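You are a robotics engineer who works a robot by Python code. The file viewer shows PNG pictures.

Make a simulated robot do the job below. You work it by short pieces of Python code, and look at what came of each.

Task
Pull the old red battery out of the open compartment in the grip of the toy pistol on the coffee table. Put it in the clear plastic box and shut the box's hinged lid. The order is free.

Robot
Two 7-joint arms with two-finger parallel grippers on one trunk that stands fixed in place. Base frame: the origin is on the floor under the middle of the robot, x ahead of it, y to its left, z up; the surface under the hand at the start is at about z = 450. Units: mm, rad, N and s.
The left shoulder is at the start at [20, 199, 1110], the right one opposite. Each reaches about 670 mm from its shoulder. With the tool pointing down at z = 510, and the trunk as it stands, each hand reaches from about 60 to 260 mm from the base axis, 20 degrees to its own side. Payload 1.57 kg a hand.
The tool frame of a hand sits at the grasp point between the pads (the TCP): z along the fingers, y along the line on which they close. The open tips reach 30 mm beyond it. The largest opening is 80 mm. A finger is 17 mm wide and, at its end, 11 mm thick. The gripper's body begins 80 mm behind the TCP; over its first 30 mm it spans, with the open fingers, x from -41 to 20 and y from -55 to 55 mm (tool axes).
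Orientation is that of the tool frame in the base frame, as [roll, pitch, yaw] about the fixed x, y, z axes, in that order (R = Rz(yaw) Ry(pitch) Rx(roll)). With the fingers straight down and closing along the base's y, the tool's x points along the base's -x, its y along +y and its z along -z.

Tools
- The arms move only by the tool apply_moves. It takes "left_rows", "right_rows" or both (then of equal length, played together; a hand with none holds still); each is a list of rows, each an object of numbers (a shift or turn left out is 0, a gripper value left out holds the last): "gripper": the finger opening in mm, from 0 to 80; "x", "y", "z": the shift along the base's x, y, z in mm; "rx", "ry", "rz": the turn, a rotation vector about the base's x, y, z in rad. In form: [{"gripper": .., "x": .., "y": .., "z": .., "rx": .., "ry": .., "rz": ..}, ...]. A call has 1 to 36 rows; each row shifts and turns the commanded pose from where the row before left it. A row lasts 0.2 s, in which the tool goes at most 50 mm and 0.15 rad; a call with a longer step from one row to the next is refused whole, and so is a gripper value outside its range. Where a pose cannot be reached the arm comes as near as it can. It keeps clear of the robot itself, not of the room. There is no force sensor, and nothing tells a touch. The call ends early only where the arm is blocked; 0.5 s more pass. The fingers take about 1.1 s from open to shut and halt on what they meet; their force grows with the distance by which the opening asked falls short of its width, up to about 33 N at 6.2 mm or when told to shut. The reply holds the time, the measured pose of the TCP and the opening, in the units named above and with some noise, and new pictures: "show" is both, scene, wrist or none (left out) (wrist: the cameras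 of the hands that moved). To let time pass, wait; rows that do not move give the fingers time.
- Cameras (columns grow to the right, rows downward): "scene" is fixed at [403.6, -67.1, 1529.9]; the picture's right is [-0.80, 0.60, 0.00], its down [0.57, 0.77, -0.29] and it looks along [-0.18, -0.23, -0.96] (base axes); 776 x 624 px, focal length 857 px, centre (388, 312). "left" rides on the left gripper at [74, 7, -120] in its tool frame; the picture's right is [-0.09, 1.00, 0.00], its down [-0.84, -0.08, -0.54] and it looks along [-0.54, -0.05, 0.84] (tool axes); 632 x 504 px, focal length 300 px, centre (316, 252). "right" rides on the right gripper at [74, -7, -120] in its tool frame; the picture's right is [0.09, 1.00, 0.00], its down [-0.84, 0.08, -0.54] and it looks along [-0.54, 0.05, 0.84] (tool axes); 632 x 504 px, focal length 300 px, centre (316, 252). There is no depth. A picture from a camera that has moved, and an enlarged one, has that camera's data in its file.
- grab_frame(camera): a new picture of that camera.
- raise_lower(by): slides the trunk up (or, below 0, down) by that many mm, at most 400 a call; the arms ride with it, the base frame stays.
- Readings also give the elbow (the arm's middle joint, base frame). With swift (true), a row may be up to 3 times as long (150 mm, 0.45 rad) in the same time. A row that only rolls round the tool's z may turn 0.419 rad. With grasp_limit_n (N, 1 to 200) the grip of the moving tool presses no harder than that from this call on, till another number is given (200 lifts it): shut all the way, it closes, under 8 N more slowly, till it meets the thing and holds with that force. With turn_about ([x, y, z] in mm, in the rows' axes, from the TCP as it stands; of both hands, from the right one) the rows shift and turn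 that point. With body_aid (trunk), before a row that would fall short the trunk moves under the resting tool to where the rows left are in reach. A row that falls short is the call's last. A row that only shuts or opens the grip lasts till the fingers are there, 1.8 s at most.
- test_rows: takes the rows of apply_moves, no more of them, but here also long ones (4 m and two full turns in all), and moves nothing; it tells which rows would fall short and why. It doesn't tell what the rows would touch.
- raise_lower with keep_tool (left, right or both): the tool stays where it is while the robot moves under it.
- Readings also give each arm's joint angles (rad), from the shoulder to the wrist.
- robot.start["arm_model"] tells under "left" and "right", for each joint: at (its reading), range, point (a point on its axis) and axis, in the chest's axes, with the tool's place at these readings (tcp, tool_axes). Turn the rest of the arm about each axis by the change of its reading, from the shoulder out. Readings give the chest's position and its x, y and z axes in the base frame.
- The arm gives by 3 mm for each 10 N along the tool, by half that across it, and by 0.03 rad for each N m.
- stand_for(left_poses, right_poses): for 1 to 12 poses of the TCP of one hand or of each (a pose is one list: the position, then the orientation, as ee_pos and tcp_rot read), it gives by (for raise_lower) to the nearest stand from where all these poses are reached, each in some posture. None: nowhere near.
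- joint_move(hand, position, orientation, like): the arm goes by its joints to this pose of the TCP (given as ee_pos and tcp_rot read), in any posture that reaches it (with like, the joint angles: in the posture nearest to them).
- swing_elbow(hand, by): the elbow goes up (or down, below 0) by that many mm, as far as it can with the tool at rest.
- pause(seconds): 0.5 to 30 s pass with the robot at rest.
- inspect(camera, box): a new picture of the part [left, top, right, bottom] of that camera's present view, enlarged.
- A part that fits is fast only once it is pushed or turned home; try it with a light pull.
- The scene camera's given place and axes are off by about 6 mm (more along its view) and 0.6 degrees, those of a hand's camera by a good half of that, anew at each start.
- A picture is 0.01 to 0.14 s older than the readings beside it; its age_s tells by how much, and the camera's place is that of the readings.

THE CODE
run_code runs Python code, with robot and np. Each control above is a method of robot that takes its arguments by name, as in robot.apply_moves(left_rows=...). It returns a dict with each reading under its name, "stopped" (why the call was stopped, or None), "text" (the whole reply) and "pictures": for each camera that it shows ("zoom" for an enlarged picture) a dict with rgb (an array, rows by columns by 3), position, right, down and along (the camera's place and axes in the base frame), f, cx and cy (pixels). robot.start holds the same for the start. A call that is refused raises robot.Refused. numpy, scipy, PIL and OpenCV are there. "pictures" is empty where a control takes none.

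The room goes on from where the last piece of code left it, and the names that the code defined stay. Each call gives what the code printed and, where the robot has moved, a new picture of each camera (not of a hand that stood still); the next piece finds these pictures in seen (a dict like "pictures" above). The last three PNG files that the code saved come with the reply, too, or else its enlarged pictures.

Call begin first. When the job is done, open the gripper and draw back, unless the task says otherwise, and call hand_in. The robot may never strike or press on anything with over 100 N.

Request:
begin()

```text
The code runs in /workdir/runs/start0.
time_s: 0.0
left_ee_pos: [397.6, 295.0, 818.8]
left_tcp_rot: [3.141, 0.001, 3.14]
left_width: 79.8
left_joint angles: [1.047, 0.812, -1.035, 1.306, 1.196, -1.607, 0.391]
left_elbow: [183.0, 359.5, 1030.4]
right_ee_pos: [215.0, -275.1, 767.5]
right_tcp_rot: [3.141, 0.0, -3.139]
right_width: 79.6
right_joint angles: [-0.134, 0.958, -0.201, 2.243, 0.885, -1.698, 0.646]
right_elbow: [28.8, -391.9, 966.8]
trunk travel left (down, up): [-485.0, 755.0]
chest position: [-0.7, 0.8, 1110.1]
chest axes: [[1.0, 0.0, 0.0], [0.0, 1.0, 0.0], [0.0, 0.0, 1.0]]
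at 0 s; pictures: scene, right, left
```

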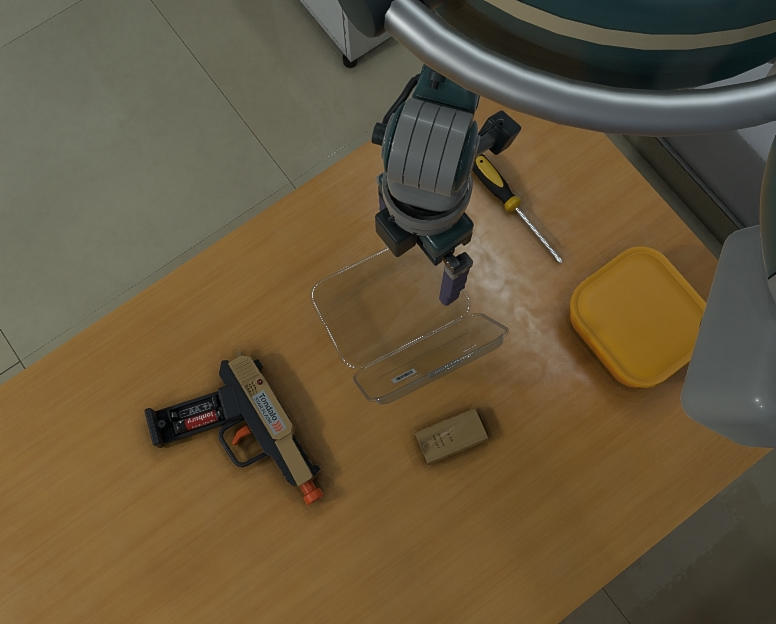

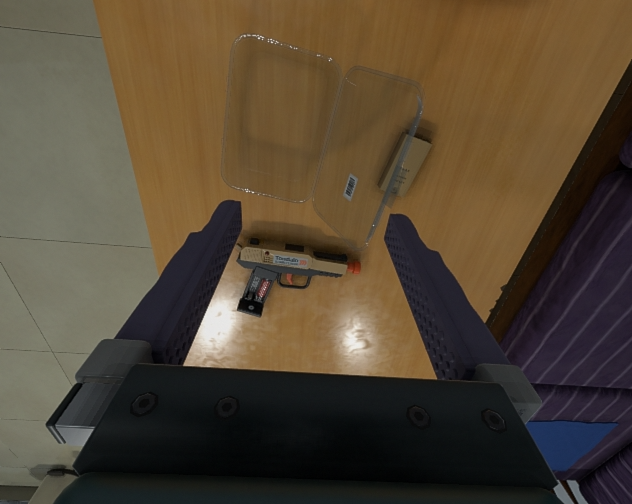

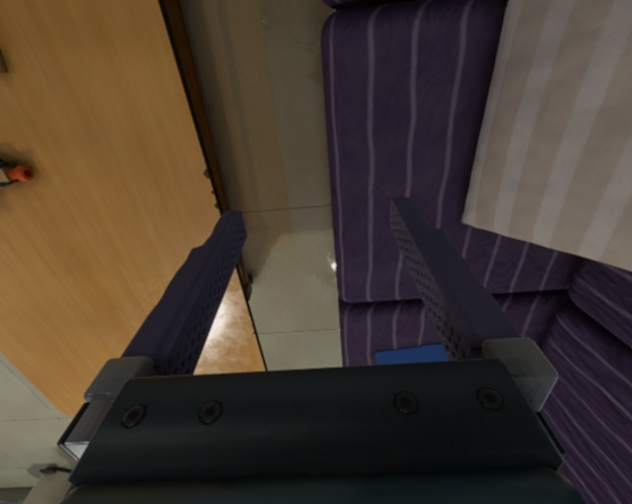

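```python
import numpy as np
from PIL import Image
print(robot.start.keys())
for k,v in robot.start.items():
    if k!='pictures': print(k, v)
for c,p in robot.start['pictures'].items():
    print(c,{k:v for k,v in p.items() if k!='rgb'})
r=robot.inspect(camera='scene',box=[130,340,340,510])
Image.fromarray(r['pictures']['zoom']['rgb']).save('a.png')
r=robot.inspect(camera='scene',box=[290,230,530,430])
Image.fromarray(r['pictures']['zoom']['rgb']).save('b.png')
r=robot.inspect(camera='right',box=[200,20,450,330])
Image.fromarray(r['pictures']['zoom']['rgb']).save('c.png')
```

```text
dict_keys(['stopped', 'text', 'time_s', 'left_ee_pos', 'left_tcp_rot', 'left_width', 'left_joint angles', 'left_elbow', 'right_ee_pos', 'right_tcp_rot', 'right_width', 'right_joint angles', 'right_elbow', 'trunk travel left (down, up)', 'chest position', 'chest axes', 'pictures', 'arm_model'])
stopped None
text time_s: 0.0
left_ee_pos: [397.6, 295.0, 818.8]
left_tcp_rot: [3.141, 0.001, 3.14]
left_width: 79.8
left_joint angles: [1.047, 0.812, -1.035, 1.306, 1.196, -1.607, 0.391]
left_elbow: [183.0, 359.5, 1030.4]
right_ee_pos: [215.0, -275.1, 767.5]
right_tcp_rot: [3.141, 0.0, -3.139]
right_width: 79.6
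right_joint angles: [-0.134, 0.958, -0.201, 2.243, 0.885, -1.698, 0.646]
right_elbow: [28.8, -391.9, 966.8]
trunk travel left (down, up): [-485.0, 755.0]
chest position: [-0.7, 0.8, 1110.1]
chest axes: [[1.0, 0.0, 0.0], [0.0, 1.0, 0.0], [0.0, 0.0, 1.0]]
time_s 0.0
left_ee_pos [397.6, 295.0, 818.8]
left_tcp_rot [3.141, 0.001, 3.14]
left_width 79.8
left_joint angles [1.047, 0.812, -1.035, 1.306, 1.196, -1.607, 0.391]
left_elbow [183.0, 359.5, 1030.4]
right_ee_pos [215.0, -275.1, 767.5]
right_tcp_rot [3.141, 0.0, -3.139]
right_width 79.6
right_joint angles [-0.134, 0.958, -0.201, 2.243, 0.885, -1.698, 0.646]
right_elbow [28.8, -391.9, 966.8]
trunk travel left (down, up) [-485.0, 755.0]
chest position [-0.7, 0.8, 1110.1]
chest axes [[1.0, 0.0, 0.0], [0.0, 1.0, 0.0], [0.0, 0.0, 1.0]]
arm_model {'left': {'at': [1.0479, 0.81175, -1.03515, 1.30568, 1.1959, -1.60675, 0.3913], 'range': [[-1.15192, 2.96706], [-0.40143, 2.56563], [-2.56563, 2.56563], [0.03491, 2.51327], [-2.86234, 2.86234], [-2.00713, 2.00713], [-3.00197, 3.00197]], 'point': [[20.0, 137.8, 0.0], [20.0, 198.9, 0.0], [62.8, 251.0, -24.7], [183.5, 357.0, -78.8], [258.4, 352.4, -85.8], [397.1, 295.2, -80.4], [397.1, 295.2, -135.4]], 'axis': [[0.0, -1.0, 0.0], [0.4994, 0.0, 0.8664], [-0.5963, -0.7255, 0.3437], [-0.1086, -0.3513, -0.9299], [-0.9238, 0.3811, -0.036], [-0.3813, -0.9244, -0.0001], [-0.0001, -0.0001, 1.0]], 'slides': [False, False, False, False, False, False, False], 'tcp': [397.1, 295.2, -290.4], 'tool_axes': [[-1.0, -0.0001, -0.0001], [-0.0001, 1.0, 0.0001], [0.0001, 0.0001, -1.0]]}, 'right': {'at': [-0.13387, 0.95784, -0.19984, 2.2431, 0.88488, -1.69855, 0.64664], 'range': [[-1.15192, 2.96706], [-0.40143, 2.56563], [-2.56563, 2.56563], [0.03491, 2.51327], [-2.86234, 2.86234], [-2.00713, 2.00713], [-3.00197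, 3.00197]], 'point': [[20.0, -137.8, 0.0], [20.0, -198.9, 0.0], [14.5, -257.6, -40.9], [26.5, -391.6, -144.0], [96.3, -364.2, -151.5], [215.0, -274.3, -132.5], [215.0, -274.3, -187.5]], 'axis': [[0.0, -1.0, 0.0], [-0.991, 0.0, 0.1335], [-0.0768, -0.8179, -0.5702], [0.3038, -0.5639, 0.768], [0.7908, 0.5988, 0.1268], [0.6036, -0.7973, 0.0006], [0.0, -0.0008, -1.0]], 'slides': [False, False, False, False, False, False, False], 'tcp': [215.0, -274.5, -342.5], 'tool_axes': [[-1.0, -0.0014, 0.0], [-0.0014, 1.0, -0.0008], [0.0, -0.0008, -1.0]]}}
scene {'position': array([ 403.6,  -67.1, 1529.9]), 'right': array([-0.8016,  0.5979,  0.    ]), 'down': array([ 0.5716,  0.7664, -0.2932]), 'along': array([-0.1753, -0.235 , -0.9561]), 'f': 857.2, 'cx': 388.0, 'cy': 312.0, 'age_s': 0.113}
right {'position': array([ 141.5, -282.1,  887.3]), 'right': array([-0.0932,  0.9956, -0.0011]), 'down': array([0.8371, 0.0789, 0.5413]), 'along': array([ 0.5391,  0.0495, -0.8408]), 'f': 299.7, 'cx': 316.0, 'cy': 252.0, 'age_s': 0.043}
left {'position': array([324.5, 301.3, 938. ]), 'right': array([9.270e-02, 9.957e-01, 5.000e-04]), 'down': array([ 0.8373, -0.0782,  0.5412]), 'along': array([ 0.5389, -0.0498, -0.8409]), 'f': 299.7, 'cx': 316.0, 'cy': 252.0, 'age_s': 0.024}
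at 0 s; pictures: a.png, b.png, c.png
```

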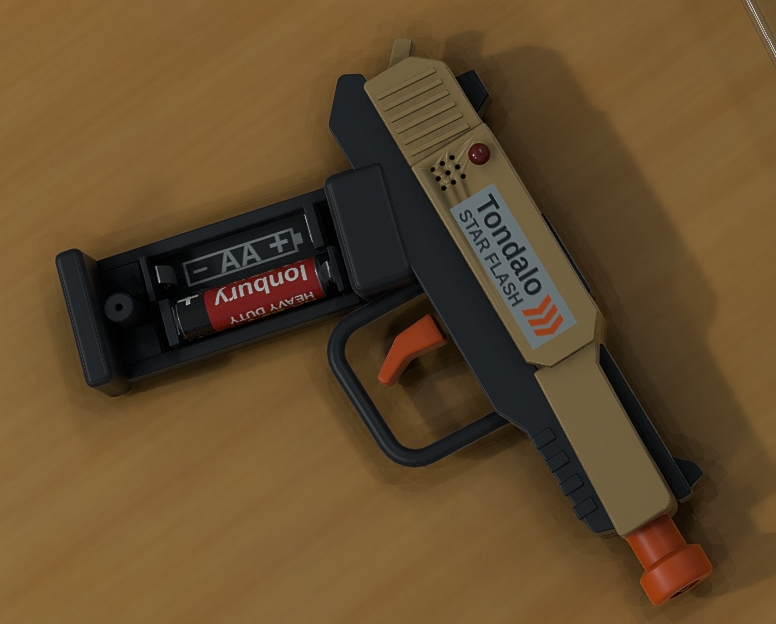

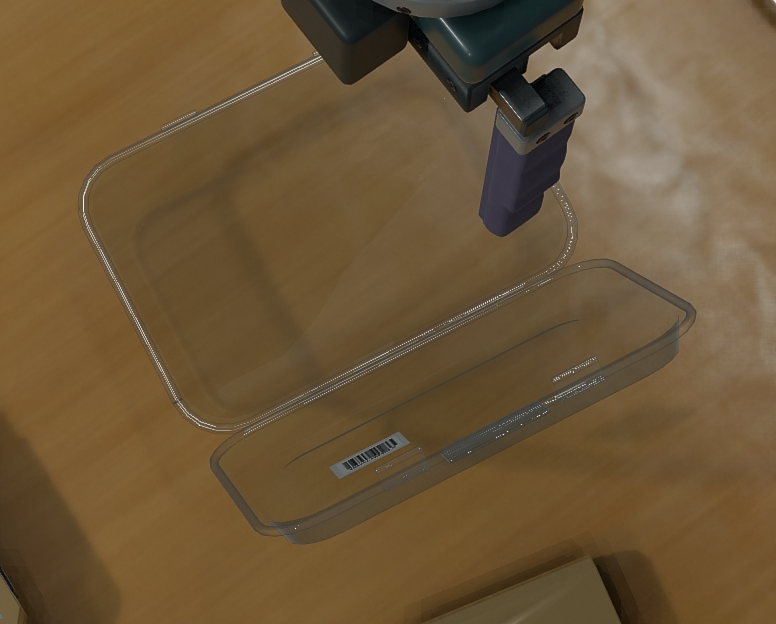

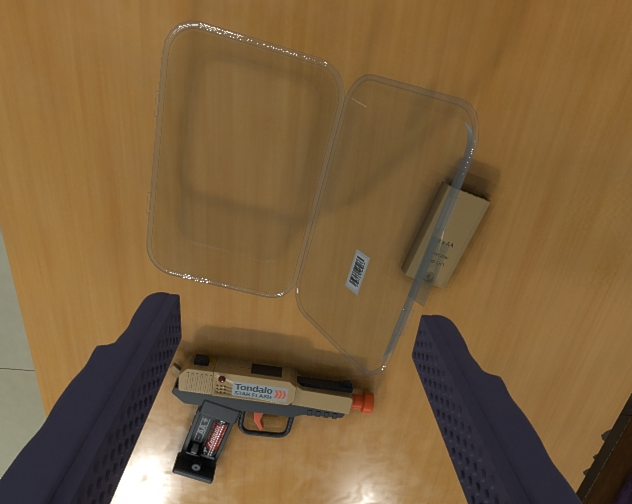

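```python
from scipy.spatial.transform import Rotation as Rot
def ray(p,u,v):
    d=np.array(p['along'])+np.array(p['right'])*(u-p['cx'])/p['f']+np.array(p['down'])*(v-p['cy'])/p['f']
    return np.array(p['position'],float), d/np.linalg.norm(d)
def onz(p,u,v,z):
    o,d=ray(p,u,v); return o+d*(z-o[2])/d[2]
def tri(*rays):
    A=np.zeros((3,3));b=np.zeros(3)
    for o,d in rays:
        M=np.eye(3)-np.outer(d,d);A+=M;b+=M@o
    x=np.linalg.solve(A,b)
    return x,[round(float(np.linalg.norm(np.cross(x-o,d))),1) for o,d in rays]
def proj(p,X):
    d=np.array(X,float)-np.array(p['position']); z=d@np.array(p['along'])
    return np.array([p['cx']+p['f']*(d@np.array(p['right']))/z, p['cy']+p['f']*(d@np.array(p['down']))/z])
def meta(p): return {k:v for k,v in p.items() if k!='rgb'}
S0=robot.start['pictures']['scene'];R0=robot.start['pictures']['right']
za=robot.inspect(camera='scene',box=[130,340,340,510])['pictures']['zoom']
zb=robot.inspect(camera='scene',box=[290,230,530,430])['pictures']['zoom']
zc=robot.inspect(camera='right',box=[200,20,450,330])['pictures']['zoom']
print(meta(za),za['rgb'].shape);print(meta(zc),zc['rgb'].shape)
np.set_printoptions(precision=1,suppress=True)
print('LED',tri(ray(za,479,154),ray(zc,222,378)))
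print('boss',tri(ray(za,119,307),ray(zc,197,467)))
print('battery',tri(ray(za,255,298),ray(zc,215,437)))
print('muzzle',tri(ray(za,676,575),ray(zc,368,403)))
print('barcode',tri(ray(zb,370,455),ray(zc,357,271)))
for n,uv in dict(screwdriver=(510,205),yellow=(640,315),cover=(452,437)).items(): print(n,onz(S0,*uv,460))
for uv in [(0,385),(370,145),(776,445),(560,624),(610,135)]: print(onz(S0,*uv,450))
```

```text
{'position': array([ 403.6,  -67.1, 1529.9]), 'right': array([-0.8016,  0.5979,  0.    ]), 'down': array([ 0.5716,  0.7664, -0.2932]), 'along': array([-0.1753, -0.235 , -0.9561]), 'f': 3146.5, 'cx': 949.6, 'cy': -102.8, 'age_s': 0.113} (624, 776, 3)
{'position': array([ 141.5, -282.1,  887.3]), 'right': array([-0.0932,  0.9956, -0.0011]), 'down': array([0.8371, 0.0789, 0.5413]), 'along': array([ 0.5391,  0.0495, -0.8408]), 'f': 487.2, 'cx': 301.4, 'cy': 377.2, 'age_s': 0.043} (504, 632, 3)
LED (array([ 393.8, -336.5,  508. ]), [3.6, 3.6])
boss (array([ 517.8, -365.7,  498.6]), [5.2, 5.2])
battery (array([ 481. , -345.7,  489.6]), [3.4, 3.4])
muzzle (array([ 420.9, -190.4,  490.4]), [1.2, 1.2])
barcode (array([ 257.9, -232.3,  563.8]), [0.7, 0.7])
screwdriver [ -16.1 -352.8  460. ]
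yellow [ -53.5 -130.3  460. ]
cover [ 241.  -151.3  460. ]
[ 663.6 -551.8  450. ]
[  79.5 -543.8  450. ]
[-81.   99.5 450. ]
[273.4  99.5 450. ]
[-200.4 -354.6  450. ]
at 0 s; pictures: 005_zoom.png, 006_zoom.png, 007_zoom.png
```

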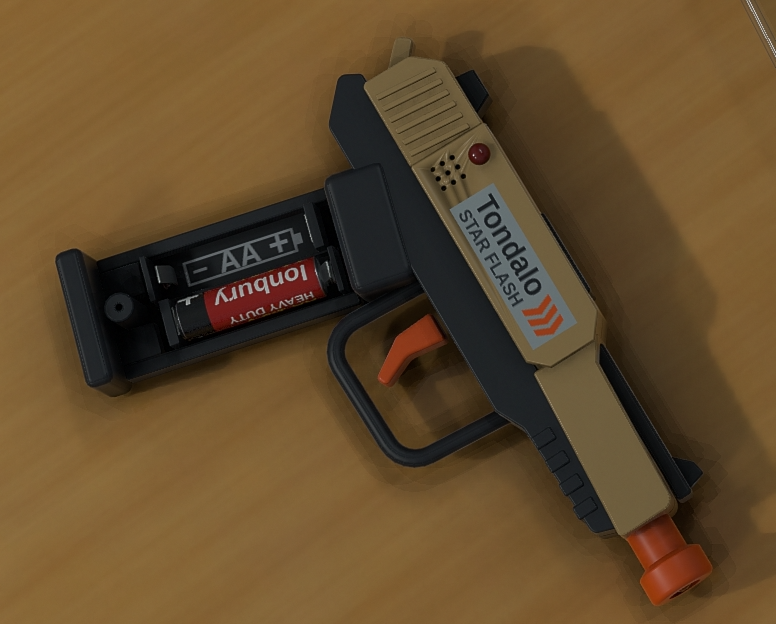

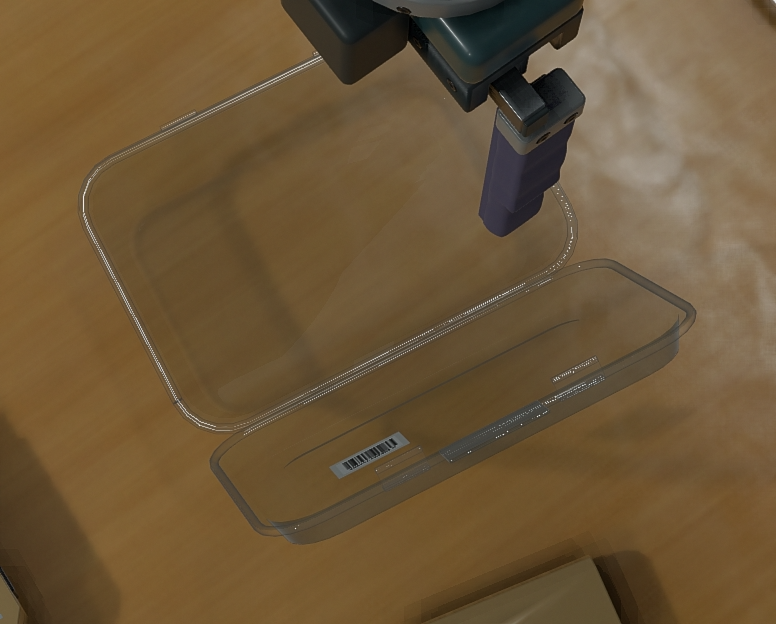

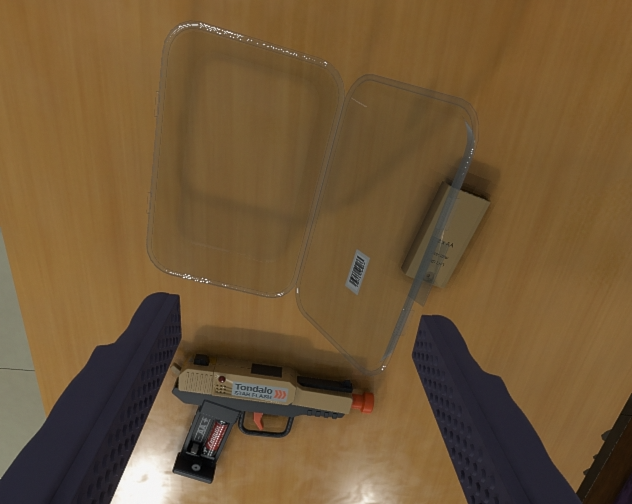

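```python
pi=np.pi
for nm,poses in dict(bat=[[481,-346,490,pi,0,pi]],batup=[[481,-346,490,pi,0,pi],[481,-346,620,pi,0,pi],[200,-320,500,pi,0,pi],[200,-320,650,pi,0,pi]]).items():
    r=robot.stand_for(right_poses=poses); print(nm,r['text'])
for p in ([420,-260,510,pi,0,pi],[420,-260,510,pi,0,pi-0.8],[420,-260,510,pi+0.6,0,pi],[420,-260,510,pi-0.6,0,pi]):
    r=robot.stand_for(left_poses=[p]); print(p,r['text'])
print(robot.test_rows(right_rows=[dict(x=220,y=-70,z=0),dict(z=-150)])['text'])
r=robot.grab_frame(camera='scene');print(r.keys())
```

```text
bat by: None
batup by: None
[420, -260, 510, 3.141592653589793, 0, 3.141592653589793] by: None
[420, -260, 510, 3.141592653589793, 0, 2.3415926535897933] by: None
[420, -260, 510, 3.741592653589793, 0, 3.141592653589793] by: None
[420, -260, 510, 2.541592653589793, 0, 3.141592653589793] by: None
right hand would fall short: row 2 (row 2: the arm is stretched; short by 139.0 mm and 0.0 rad; the last pose is in reach with the trunk moved by -150.0 mm; with body_aid the robot looks for a place from which the rows are in reach)
dict_keys(['stopped', 'text', 'taken', 'pictures'])
at 0 s; pictures: scene
```

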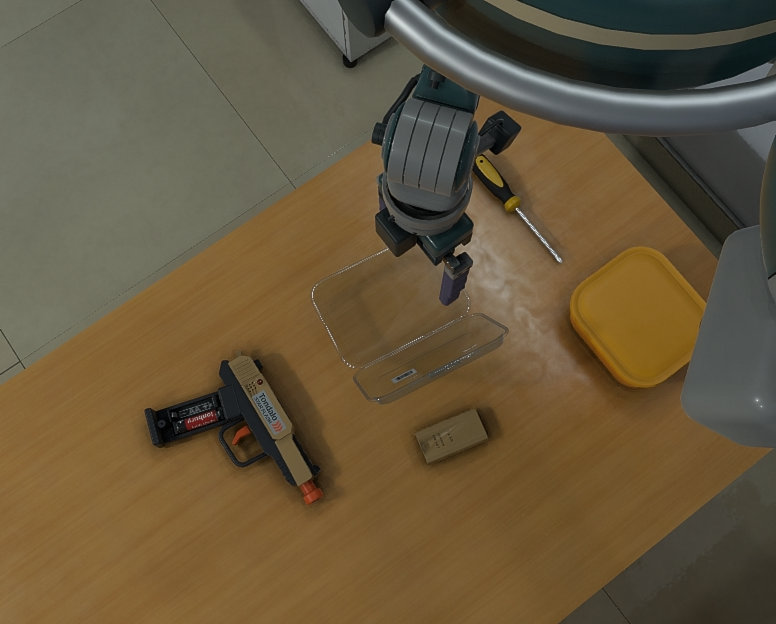

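```python
def Rof(rpy): return Rot.from_euler('xyz',rpy)
state={}
def upd(r):
    for h in('left','right'):
        if h+'_ee_pos' in r:
            state[h]=(np.array(r[h+'_ee_pos'],float),Rof(r[h+'_tcp_rot']),r[h+'_width'])
    state['last']=r
    return r
upd(robot.start)
def rows_to(h,pos=None,R=None,grip=None,step=40,astep=0.12,frm=None,n=None):
    p0,R0_,w=state[h] if frm is None else frm
    dp=np.zeros(3) if pos is None else np.array(pos,float)-p0
    rv=np.zeros(3) if R is None else (R*R0_.inv()).as_rotvec()
    if n is None: n=max(1,int(np.ceil(np.linalg.norm(dp)/step)),int(np.ceil(np.linalg.norm(rv)/astep)))
    rows=[]
    for i in range(n):
        d=dict(x=dp[0]/n,y=dp[1]/n,z=dp[2]/n,rx=rv[0]/n,ry=rv[1]/n,rz=rv[2]/n)
        d={k:float(v) for k,v in d.items()}
        if grip is not None: d['gripper']=float(grip)
        rows.append(d)
    return rows
def brief(r):
    if r.get('stopped'): print('STOPPED',r['stopped'])
    for h in('left','right'):
        print(h,r[h+'_ee_pos'],r[h+'_tcp_rot'],'w',r[h+'_width'],'q',r[h+'_joint angles'],'el',r[h+'_elbow'])
    print('chest',r['chest position'],'t',r['time_s'])
def go(h,pos=None,R=None,grip=None,step=40,astep=0.12,n=None,quiet=False,**kw):
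    rows=rows_to(h,pos,R,grip,step,astep,n=n)
    for i in range(0,len(rows),36):
        r=upd(robot.apply_moves(**{h+'_rows':rows[i:i+36]},**kw))
        if r['stopped']: break
    if not quiet or r['stopped']: brief(r)
    return r
def Rtool(yaw,tilt=0,roll=0):
    # yaw: heading of the hand's front (deg); tilt>0: fingers lean to the front
    return Rot.from_euler('z',yaw,degrees=True)*Rot.from_euler('y',-tilt,degrees=True)*Rot.from_euler('x',roll,degrees=True)*Rof([pi,0,pi])
print(robot.test_rows(left_rows=rows_to('left',[380,280,819],Rtool(-135,15),step=1000,astep=10))['text'])
```

```text
every row is in reach
at 0 s; pictures: scene
```

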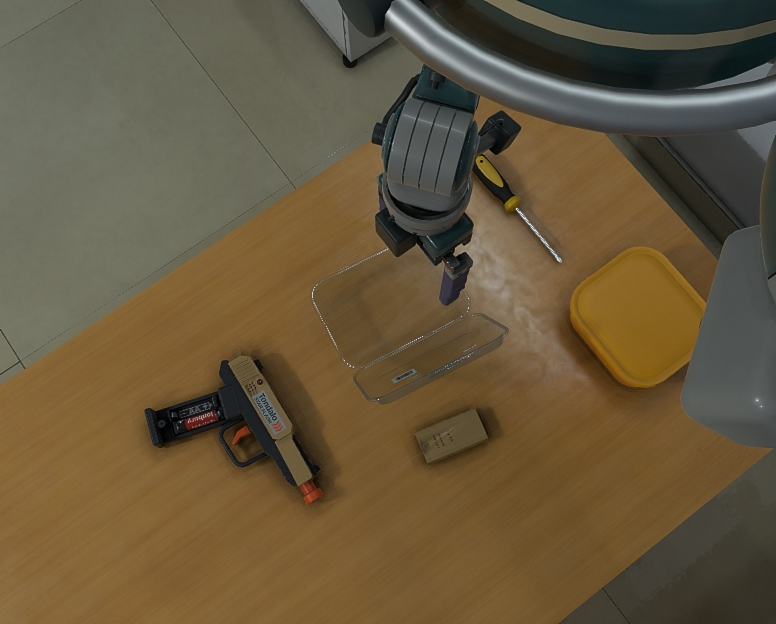

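```python
r=go('left',[340,230,840],Rtool(-135,15))
```

```text
left [338.2, 230.8, 841.7] [-3.138, 0.259, 0.785] w 79.8 q [1.072, 0.864, -1.086, 1.52, 1.503, -1.698, -1.766] el [177.4, 367.6, 1039.6]
right [215.0, -274.9, 767.5] [3.141, 0.0, -3.139] w 79.6 q [-0.134, 0.958, -0.201, 2.243, 0.885, -1.698, 0.646] el [25.7, -394.1, 966.5]
chest [-0.7, 0.9, 1110.2] t 4.5
at 5 s; pictures: scene, left
```

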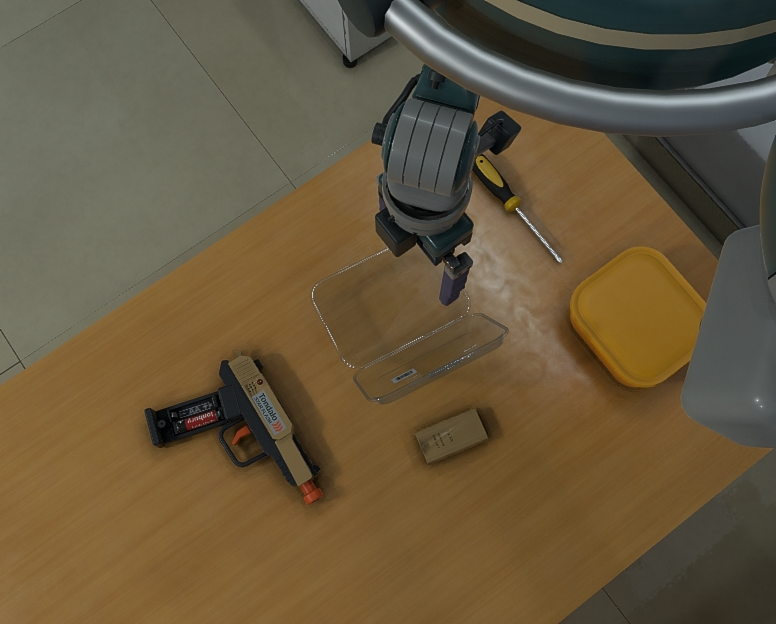

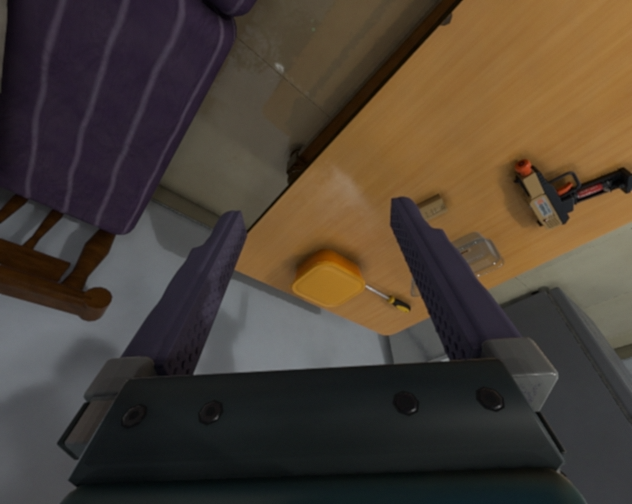

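```python
print(robot.test_rows(left_rows=rows_to('left',[260,190,860],Rtool(-140,45),step=1000,astep=10))['text'])
r=go('left',[260,190,860],Rtool(-140,45))
```

```text
every row is in reach
left [260.3, 191.4, 861.4] [3.133, 0.787, 0.694] w 79.8 q [0.929, 0.864, -1.004, 1.459, 1.916, -1.845, -1.857] el [162.9, 368.1, 1017.7]
right [214.9, -275.1, 767.5] [3.141, 0.0, -3.139] w 79.6 q [-0.134, 0.958, -0.201, 2.243, 0.885, -1.698, 0.646] el [29.0, -387.9, 966.6]
chest [-0.8, 0.8, 1110.3] t 5.9
at 6 s; pictures: scene, left
```

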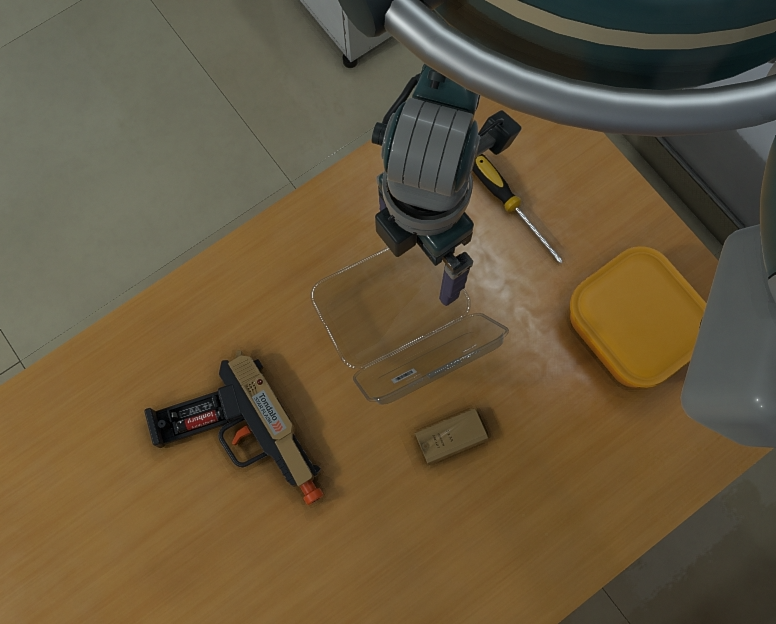

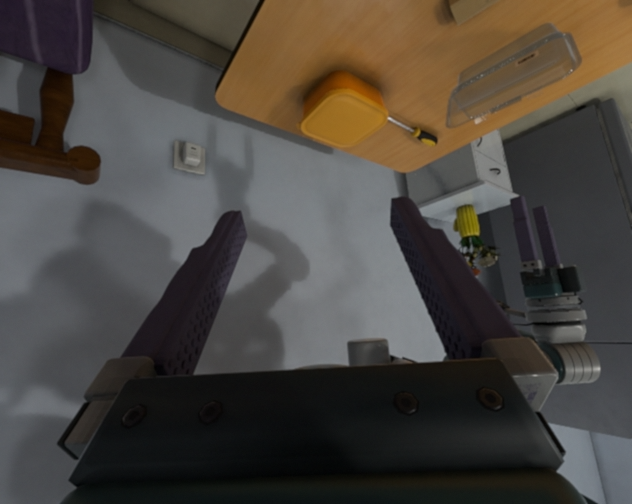

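```python
r=go('left',[380,200,900],Rtool(-30,20))
def pose(p,R): return [float(x) for x in p]+[float(x) for x in R.as_euler('xyz')]
for t in (5,10,15,20,25,30):
    print(t,robot.stand_for(right_poses=[pose([481,-346,490],Rtool(-18,t))])['text'], robot.stand_for(right_poses=[pose([481,-346,500],Rtool(-18,t)),pose([470,-346,600],Rtool(-18,t))])['text'])
for t in (30,40,50,60):
    print('L',t,robot.stand_for(left_poses=[pose([410,-260,500],Rtool(-50,t))])['text'])
```

```text
left [381.1, 198.9, 898.6] [-3.136, 0.348, 2.624] w 79.8 q [1.096, 0.979, -1.025, 1.953, 1.26, -1.468, 0.356] el [161.2, 383.4, 1051.3]
right [215.0, -275.0, 767.5] [-3.14, 0.0, -3.139] w 79.6 q [-0.134, 0.958, -0.201, 2.243, 0.885, -1.698, 0.646] el [24.6, -391.3, 965.3]
chest [-0.7, 0.8, 1110.3] t 9.8
5 by: None by: None
10 by: None by: None
15 by: -400.0 by: -400.0
20 by: -400.0 by: -400.0
25 by: -400.0 by: -400.0
30 by: -400.0 by: -400.0
L 30 by: None
L 40 by: None
L 50 by: None
L 60 by: None
at 10 s; pictures: scene, left
```

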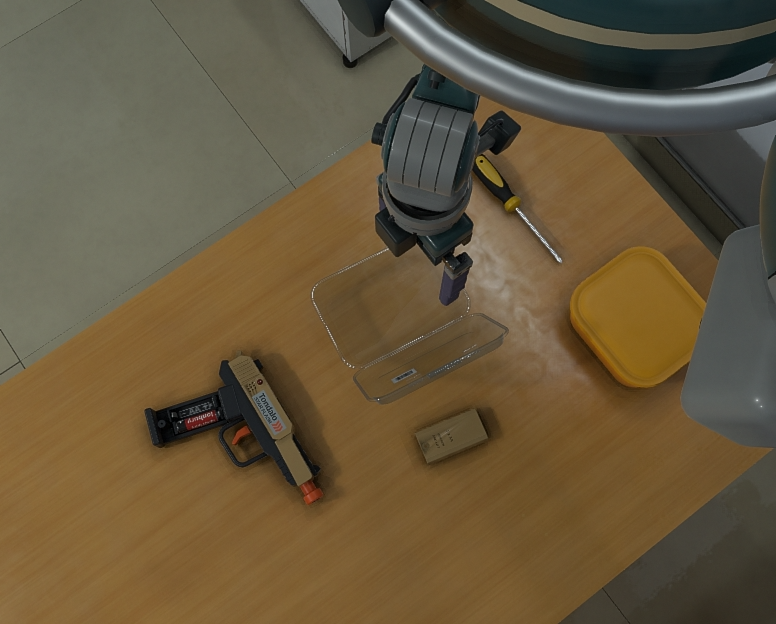

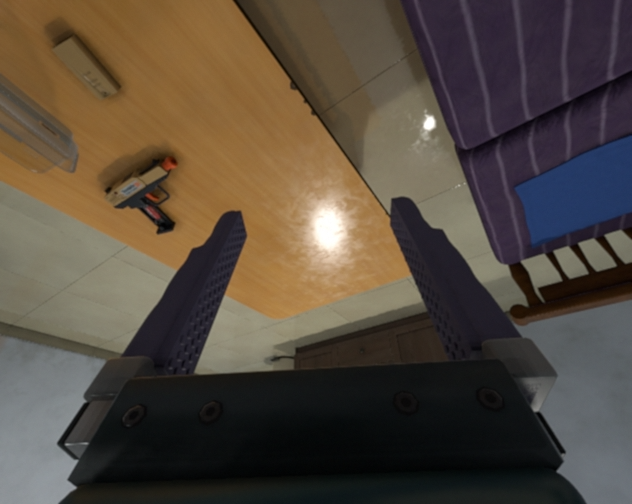

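```python
from scipy.optimize import least_squares
AM=robot.start['arm_model']
def fk(h,q,full=False):
    m=AM[h];R=np.eye(3);t=np.zeros(3);pts=[]
    for i in range(7):
        a=np.array(m['axis'][i]);a=a/np.linalg.norm(a);p=np.array(m['point'][i])
        pts.append(R@p+t)
        Ri=Rot.from_rotvec(a*(q[i]-m['at'][i])).as_matrix()
        t=R@(p-Ri@p)+t;R=R@Ri
    P=R@np.array(m['tcp'])+t;Rt=R@np.array(m['tool_axes']).T
    return (P,Rt,pts) if full else (P,Rt)
def ik(h,pos,R,cz,tries=12,q0=None,seed=0):
    m=AM[h];rg=np.array(m['range']);rng=np.random.default_rng(seed);out=[]
    tgt=np.array(pos)-np.array([0,0,cz]);Rm=R.as_matrix()
    def f(q):
        P,Rt=fk(h,q);return np.r_[P-tgt,200*Rot.from_matrix(Rt@Rm.T).as_rotvec()]
    for k in range(tries):
        s=np.array(m['at']) if (k==0 and q0 is None) else (np.array(q0) if k==0 else rng.uniform(rg[:,0]+.1,rg[:,1]-.1))
        r=least_squares(f,np.clip(s,rg[:,0]+.051,rg[:,1]-.051),bounds=(rg[:,0]+.05,rg[:,1]-.05),max_nfev=60)
        out.append((float(np.linalg.norm(r.fun)),r.x))
        if out[-1][0]<0.5: break
    out.sort(key=lambda x:x[0]);return out[0]
print(fk('left',state['last']['left_joint angles']))
for cz in (640,700,760):
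  for t in (5,10,15):
    e,q=ik('right',[481,-346,490],Rtool(-18,t),cz,tries=3);print('R',cz,t,round(e,1),np.round(q,2).tolist())
for cz in (640,700):
  for yaw,t in ((-50,40),(-50,55),(-50,70),(-70,55),(-70,70)):
    e,q=ik('left',[410,-240,490],Rtool(yaw,t),cz,tries=3);print('L',cz,yaw,t,round(e,1),np.round(q,2).tolist())
```

```text
(array([ 380.9,  198.5, -210.5]), array([[-0.8,  0.5,  0.3],
       [ 0.5,  0.9, -0.2],
       [-0.3, -0. , -0.9]]))
R 640 5 4.4 [1.79, 0.24, 2.44, 0.23, -2.5, -1.5, -0.06]
R 640 10 0.0 [1.94, 0.55, -2.34, 0.68, 2.16, -1.32, 0.3]
R 640 15 0.0 [2.08, 0.61, -2.51, 0.95, 2.18, -1.12, 0.41]
R 700 5 1.8 [1.64, 0.23, 2.26, 0.23, -2.27, -1.4, -0.09]
R 700 10 0.0 [1.28, 0.56, -0.7, 0.75, 0.81, -1.66, 0.29]
R 700 15 0.0 [1.19, 0.66, -0.73, 0.99, 0.86, -1.62, 0.41]
R 760 5 4.6 [1.52, 0.24, 2.49, 0.23, -2.46, -1.24, -0.07]
R 760 10 0.0 [1.11, 0.44, -0.38, 0.67, 0.51, -1.56, 0.18]
R 760 15 0.0 [1.03, 0.6, -0.63, 0.93, 0.75, -1.5, 0.36]
L 640 -50 40 17.4 [1.58, -0.35, -1.57, 0.96, 1.23, -0.9, 0.56]
L 640 -50 55 0.0 [1.32, -0.3, -1.38, 1.13, 0.69, -0.89, 0.69]
L 640 -50 70 0.0 [1.03, -0.22, -1.27, 1.3, 0.21, -0.75, 0.75]
L 640 -70 55 0.0 [1.74, -0.3, -2.03, 0.95, 2.23, -0.31, -0.25]
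L 640 -70 70 0.0 [1.28, -0.12, -1.49, 1.12, 1.24, -0.33, 0.02]
L 700 -50 40 18.9 [1.39, -0.35, -1.57, 0.94, 1.04, -0.84, 0.56]
L 700 -50 55 0.0 [1.11, -0.32, -1.35, 1.05, 0.52, -0.79, 0.62]
L 700 -50 70 0.0 [0.65, -0.35, -0.96, 1.16, 0.07, -0.6, 0.3]
L 700 -70 55 0.0 [1.28, -0.27, -1.51, 0.85, 1.42, -0.53, -0.19]
L 700 -70 70 0.0 [1.11, -0.17, -1.46, 0.95, 1.45, -0.25, -0.38]
at 10 s; pictures: none, as the robot has not moved
```

```python
r=go('right',[340,-330,800],Rtool(-18,0))
V={}
V['r1']=robot.grab_frame(camera='right')['pictures']['right']
r=upd(robot.raise_lower(by=-110));brief(r)
V['r2']=robot.grab_frame(camera='right')['pictures']['right']
```

```text
left [380.3, 198.6, 899.1] [-3.137, 0.348, 2.623] w 79.8 q [1.094, 0.981, -1.023, 1.957, 1.264, -1.468, 0.358] el [161.2, 383.4, 1051.3]
right [339.6, -328.7, 800.4] [-3.14, -0.001, 2.834] w 79.6 q [0.508, 0.815, -0.36, 1.593, 0.911, -1.82, 0.578] el [124.8, -366.6, 971.2]
chest [-0.8, 0.8, 1109.7] t 11.1
left [379.6, 197.8, 790.4] [-3.137, 0.348, 2.623] w 79.8 q [1.115, 0.988, -1.052, 1.957, 1.271, -1.452, 0.361] el [161.4, 385.6, 946.8]
right [339.5, -328.3, 690.1] [-3.14, 0.0, 2.823] w 79.6 q [0.508, 0.824, -0.37, 1.595, 0.92, -1.812, 0.592] el [123.1, -368.0, 862.3]
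chest [-0.2, 0.2, 999.8] t 13.0
at 13 s; pictures: scene, right, left
```

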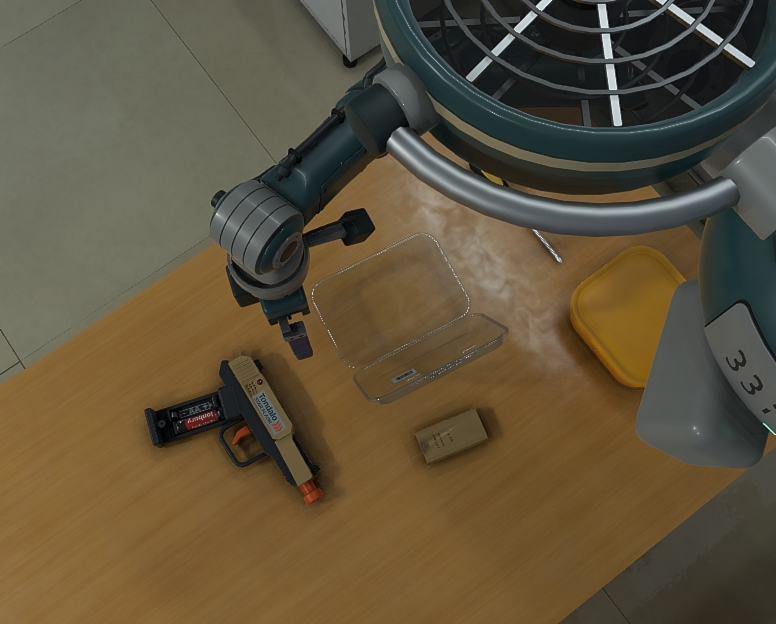

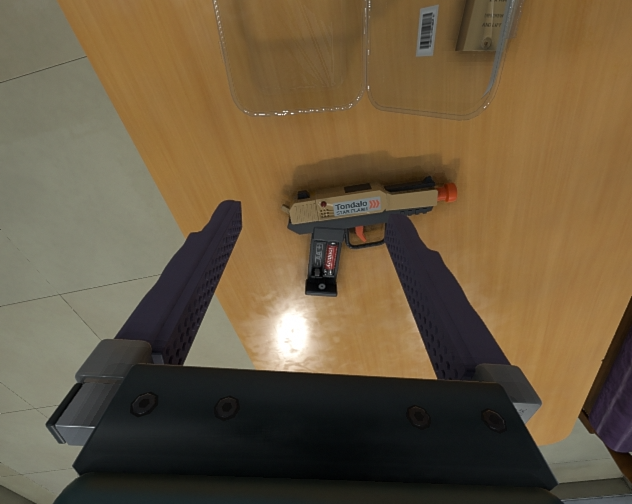

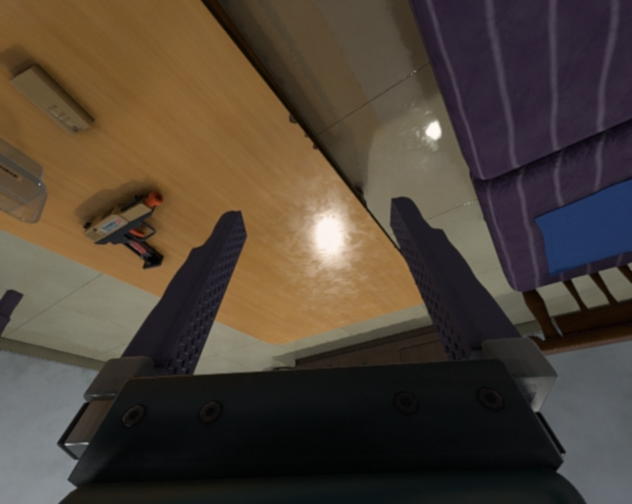

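```python
def zoom(cam,box,name=None):
    p=robot.inspect(camera=cam,box=[int(b) for b in box])['pictures']['zoom']
    if name:
        V[name]=p; Image.fromarray(p['rgb']).save(name+'.png')
    return p
zoom('scene',[295,220,525,415],'sbox')
zoom('right',[280,170,420,305],'r2bat')
zoom('right',[200,0,540,140],'r2box')
```

```text
at 13 s; pictures: sbox.png, r2bat.png, r2box.png
```

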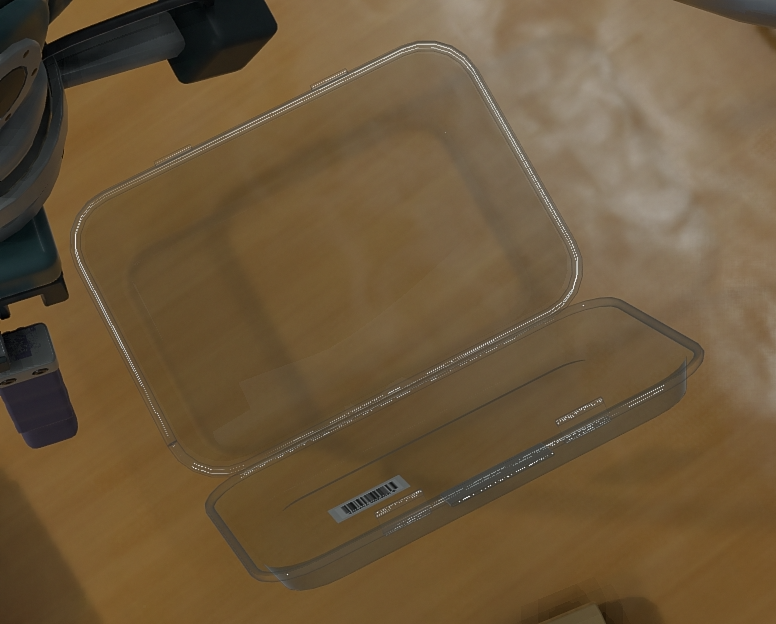

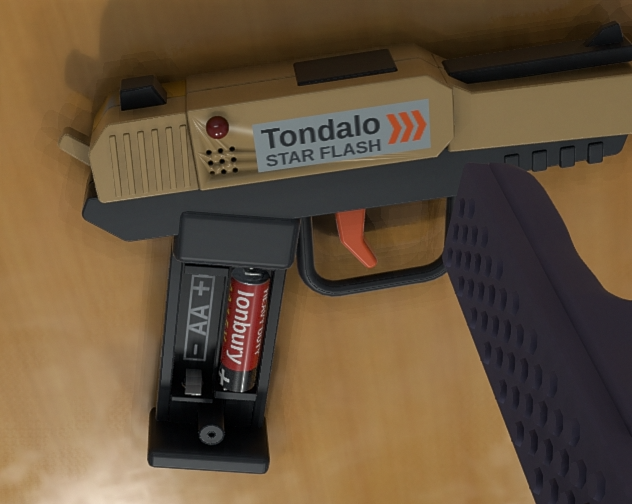

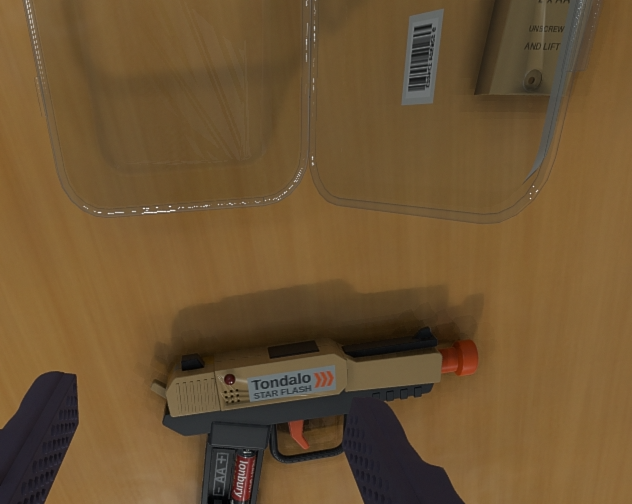

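```python
V['zc']=zc;V['za']=za
def rrect(a,b,r,n=12,m=12):
    P=[]
    cs=[(a-r,b-r,0),(-(a-r),b-r,90),(-(a-r),-(b-r),180),(a-r,-(b-r),270)]
    for cx,cy,t0 in cs:
        for t in np.radians(np.linspace(t0,t0+90,n)): P.append((cx+r*np.cos(t),cy+r*np.sin(t)))
    P.append(P[0]);return np.array(P)
def projN(p,X):
    d=np.array(X,float)-np.array(p['position']); z=d@np.array(p['along'])
    return np.c_[p['cx']+p['f']*(d@np.array(p['right']))/z, p['cy']+p['f']*(d@np.array(p['down']))/z]
def dpoly(P,q):
    A=P[:-1];B=P[1:];d=B-A;t=np.clip(((q-A)*d).sum(1)/((d*d).sum(1)+1e-9),0,1)
    return np.linalg.norm(A+d*t[:,None]-q,axis=1).min()
def boxmodel(x):
    cx,cy,z,yaw,a,b,r,ang,g=x[:9]
    P=rrect(a,b,r);Rz=Rot.from_euler('z',yaw,degrees=True)
    rim=Rz.apply(np.c_[P,np.zeros(len(P))])+[cx,cy,z]
    L=np.c_[P[:,0],P[:,1]-b-g,np.zeros(len(P))]
    L=Rot.from_euler('x',-ang,degrees=True).apply(L)+[0,b+g,0]
    return rim,Rz.apply(L)+[cx,cy,z]
rimpts={'sbox':[(72,243),(85,205),(250,122),(400,48),(435,41),(470,60),(520,155),(575,245),(582,275),(570,305),(400,390),(240,470),(215,474),(180,458),(120,350)],
'zc':[(195,22),(260,41),(325,60),(345,85),(320,200),(296,288),(278,297),(220,286),(160,274),(147,245),(155,150),(165,45)],
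'r2box':[(24,0),(42,100),(60,185),(100,218),(200,212),(275,205),(305,175),(308,100),(306,0)]}
lidpts={'sbox':[(207,510),(220,485),(590,299),(615,298),(660,321),(698,343),(703,362),(280,580),(255,577),(230,545)],
'zc':[(370,74),(415,87),(465,101),(478,125),(385,368),(372,373),(335,338),(300,305),(297,290),(347,92)],
'r2box':[(310,150),(320,195),(345,208),(420,216),(490,223),(530,208),(545,180),(575,60)]}
def res(x):
    rim,lid=boxmodel(x);o=[]
    for pts,M in((rimpts,rim),(lidpts,lid)):
        for k,v in pts.items():
            off=np.array([x[9],x[10],0]) if k=='sbox' else 0
            P=projN(V[k],M+off);sc=np.linalg.norm(M.mean(0)-V[k]['position'])/V[k]['f']
            o+=[dpoly(P,np.array(q))*sc for q in v]
    return np.r_[o,x[9]*.1,x[10]*.1]
f=least_squares(res,[220,-310,510,-10,90,60,18,110,1,0,0],loss='soft_l1');BX=f.x;print(BX,np.abs(f.fun).max())
rim,lid=boxmodel(BX);print(rim[::6]);print(lid[::6])
print('LED',tri(ray(zc,222,378),ray(V['r2bat'],217,127)))
print('boss',tri(ray(zc,197,467),ray(V['r2bat'],211,435)))
```

```text
[ 220.2 -324.1  488.9   -8.9   89.7   63.7   20.4  121.6    0.2  -19.9
  -10.8] 3.6097662569449622
[[ 315.5 -295.2  488.9]
 [ 310.9 -278.8  488.9]
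 [ 161.5 -250.5  488.9]
 [ 145.2 -255.1  488.9]
 [ 124.9 -353.   488.9]
 [ 129.4 -369.3  488.9]
 [ 278.9 -397.7  488.9]
 [ 295.2 -393.1  488.9]
 [ 315.5 -295.2  488.9]]
[[ 320.4 -264.1  506.5]
 [ 312.2 -271.   493.4]
 [ 161.5 -250.2  489.1]
 [ 146.9 -244.2  495.1]
 [ 150.  -191.7  580.2]
 [ 158.2 -184.8  593.4]
 [ 308.8 -205.7  597.6]
 [ 323.5 -211.7  591.6]
 [ 320.4 -264.1  506.5]]
LED (array([ 411.1, -336.6,  479.9]), [0.2, 0.2])
boss (array([ 537.3, -365.4,  476.1]), [0.5, 0.5])
at 13 s; pictures: none, as the robot has not moved
```

```python
r=go('left',[420,150,860],Rtool(-30,45))
r=go('right',[420,-335,720],Rtool(-18,10))
r=upd(robot.raise_lower(by=-120));brief(r)
```

```text
left [420.6, 150.1, 858.5] [3.141, 0.784, 2.619] w 79.8 q [1.073, 1.002, -0.937, 2.107, 1.082, -1.175, 0.499] el [154.7, 388.7, 942.8]
right [340.0, -329.8, 690.5] [-3.14, -0.002, 2.823] w 79.6 q [0.508, 0.822, -0.372, 1.592, 0.918, -1.808, 0.592] el [123.1, -368.0, 862.3]
chest [-0.2, 0.2, 999.7] t 15.0
left [420.5, 150.1, 858.4] [3.141, 0.784, 2.619] w 79.8 q [1.073, 1.002, -0.937, 2.107, 1.082, -1.175, 0.499] el [154.7, 388.7, 942.8]
right [418.1, -334.5, 717.9] [3.14, 0.177, 2.829] w 79.6 q [0.761, 0.703, -0.454, 1.349, 0.77, -1.703, 0.487] el [167.1, -347.4, 878.9]
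chest [-0.3, 0.2, 999.7] t 16.3
left [420.1, 150.6, 739.8] [3.141, 0.784, 2.619] w 79.8 q [1.079, 1.005, -0.948, 2.108, 1.08, -1.168, 0.503] el [154.6, 391.2, 825.1]
right [420.0, -333.2, 598.8] [3.14, 0.177, 2.829] w 79.6 q [0.761, 0.702, -0.456, 1.342, 0.768, -1.696, 0.485] el [168.0, -344.0, 760.1]
chest [0.5, 0.2, 881.1] t 18.3
at 18 s; pictures: scene, right, left
```

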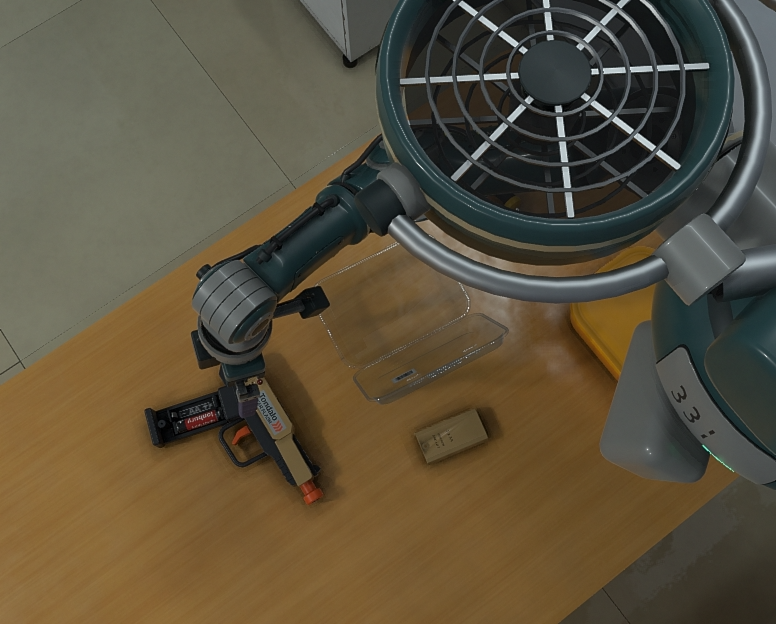

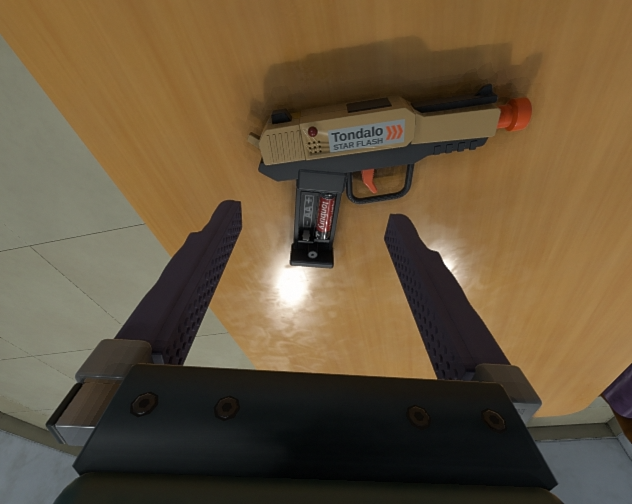

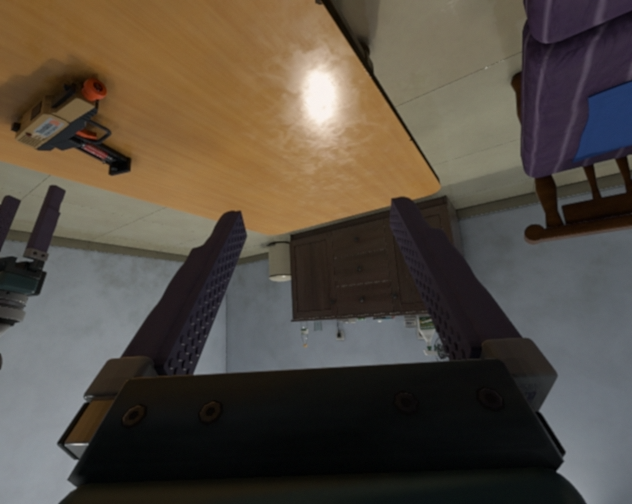

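```python
zoom('right',[262,160,377,275],'r3bat')
zoom('left',[0,65,150,185],'l3bat')
zoom('scene',[138,378,243,462],'s3bat')
```

```text
at 18 s; pictures: r3bat.png, l3bat.png, s3bat.png
```

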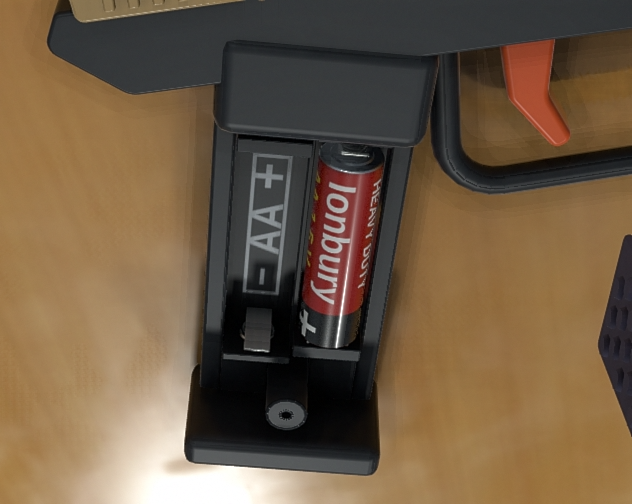

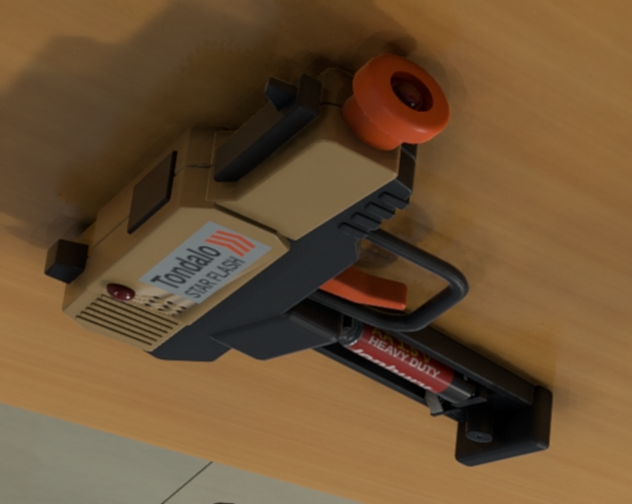

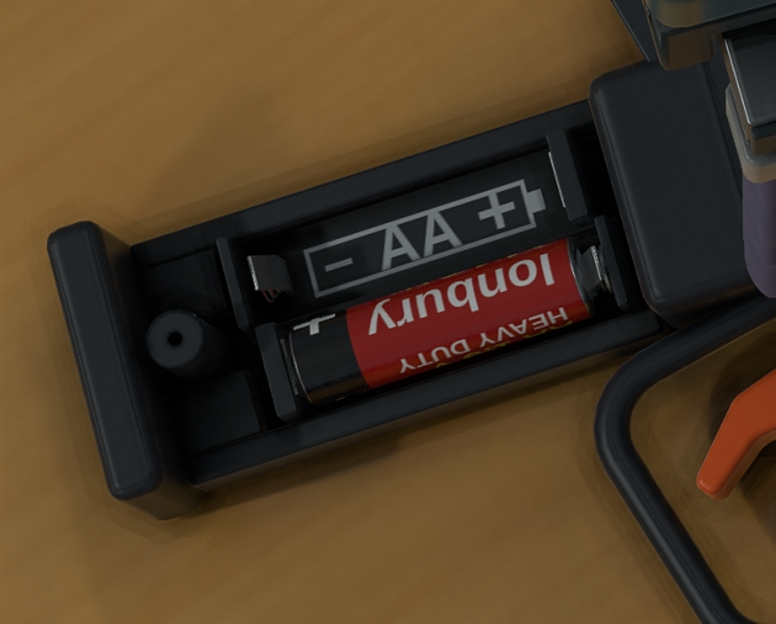

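```python
r=go('left',[430,120,820],Rtool(-35,60))
r=upd(robot.raise_lower(by=-110,keep_tool='right'));brief(r)
r=go('right',[480,-345,580],Rtool(-20,15))
zoom('right',[240,80,400,240],'r4bat')
```

```text
left [428.8, 125.9, 803.3] [-3.137, 1.003, 2.551] w 79.8 q [1.11, 0.998, -0.857, 2.152, 1.089, -1.063, 0.492] el [158.7, 388.5, 830.3]
right [419.9, -333.1, 598.8] [3.14, 0.177, 2.829] w 79.6 q [0.761, 0.702, -0.456, 1.344, 0.768, -1.698, 0.485] el [168.0, -344.0, 760.1]
chest [0.4, 0.2, 881.1] t 19.4
left [428.5, 126.2, 694.7] [-3.137, 1.003, 2.553] w 79.8 q [1.122, 1.002, -0.864, 2.15, 1.096, -1.063, 0.496] el [160.1, 389.4, 723.6]
right [419.9, -333.6, 600.0] [3.14, 0.177, 2.829] w 79.6 q [1.038, 0.719, -0.44, 1.391, 0.84, -2.011, 0.503] el [194.2, -346.5, 694.1]
chest [0.2, -0.2, 769.8] t 21.8
left [428.5, 126.2, 694.5] [-3.137, 1.001, 2.553] w 79.8 q [1.124, 1.002, -0.864, 2.15, 1.096, -1.063, 0.496] el [160.1, 389.4, 723.6]
right [479.7, -343.6, 578.6] [-3.136, 0.26, 2.797] w 79.6 q [1.187, 0.599, -0.576, 0.993, 0.721, -1.731, 0.391] el [215.3, -321.6, 713.4]
chest [0.2, -0.2, 769.3] t 22.7
at 23 s; pictures: scene, right, left, r4bat.png
```

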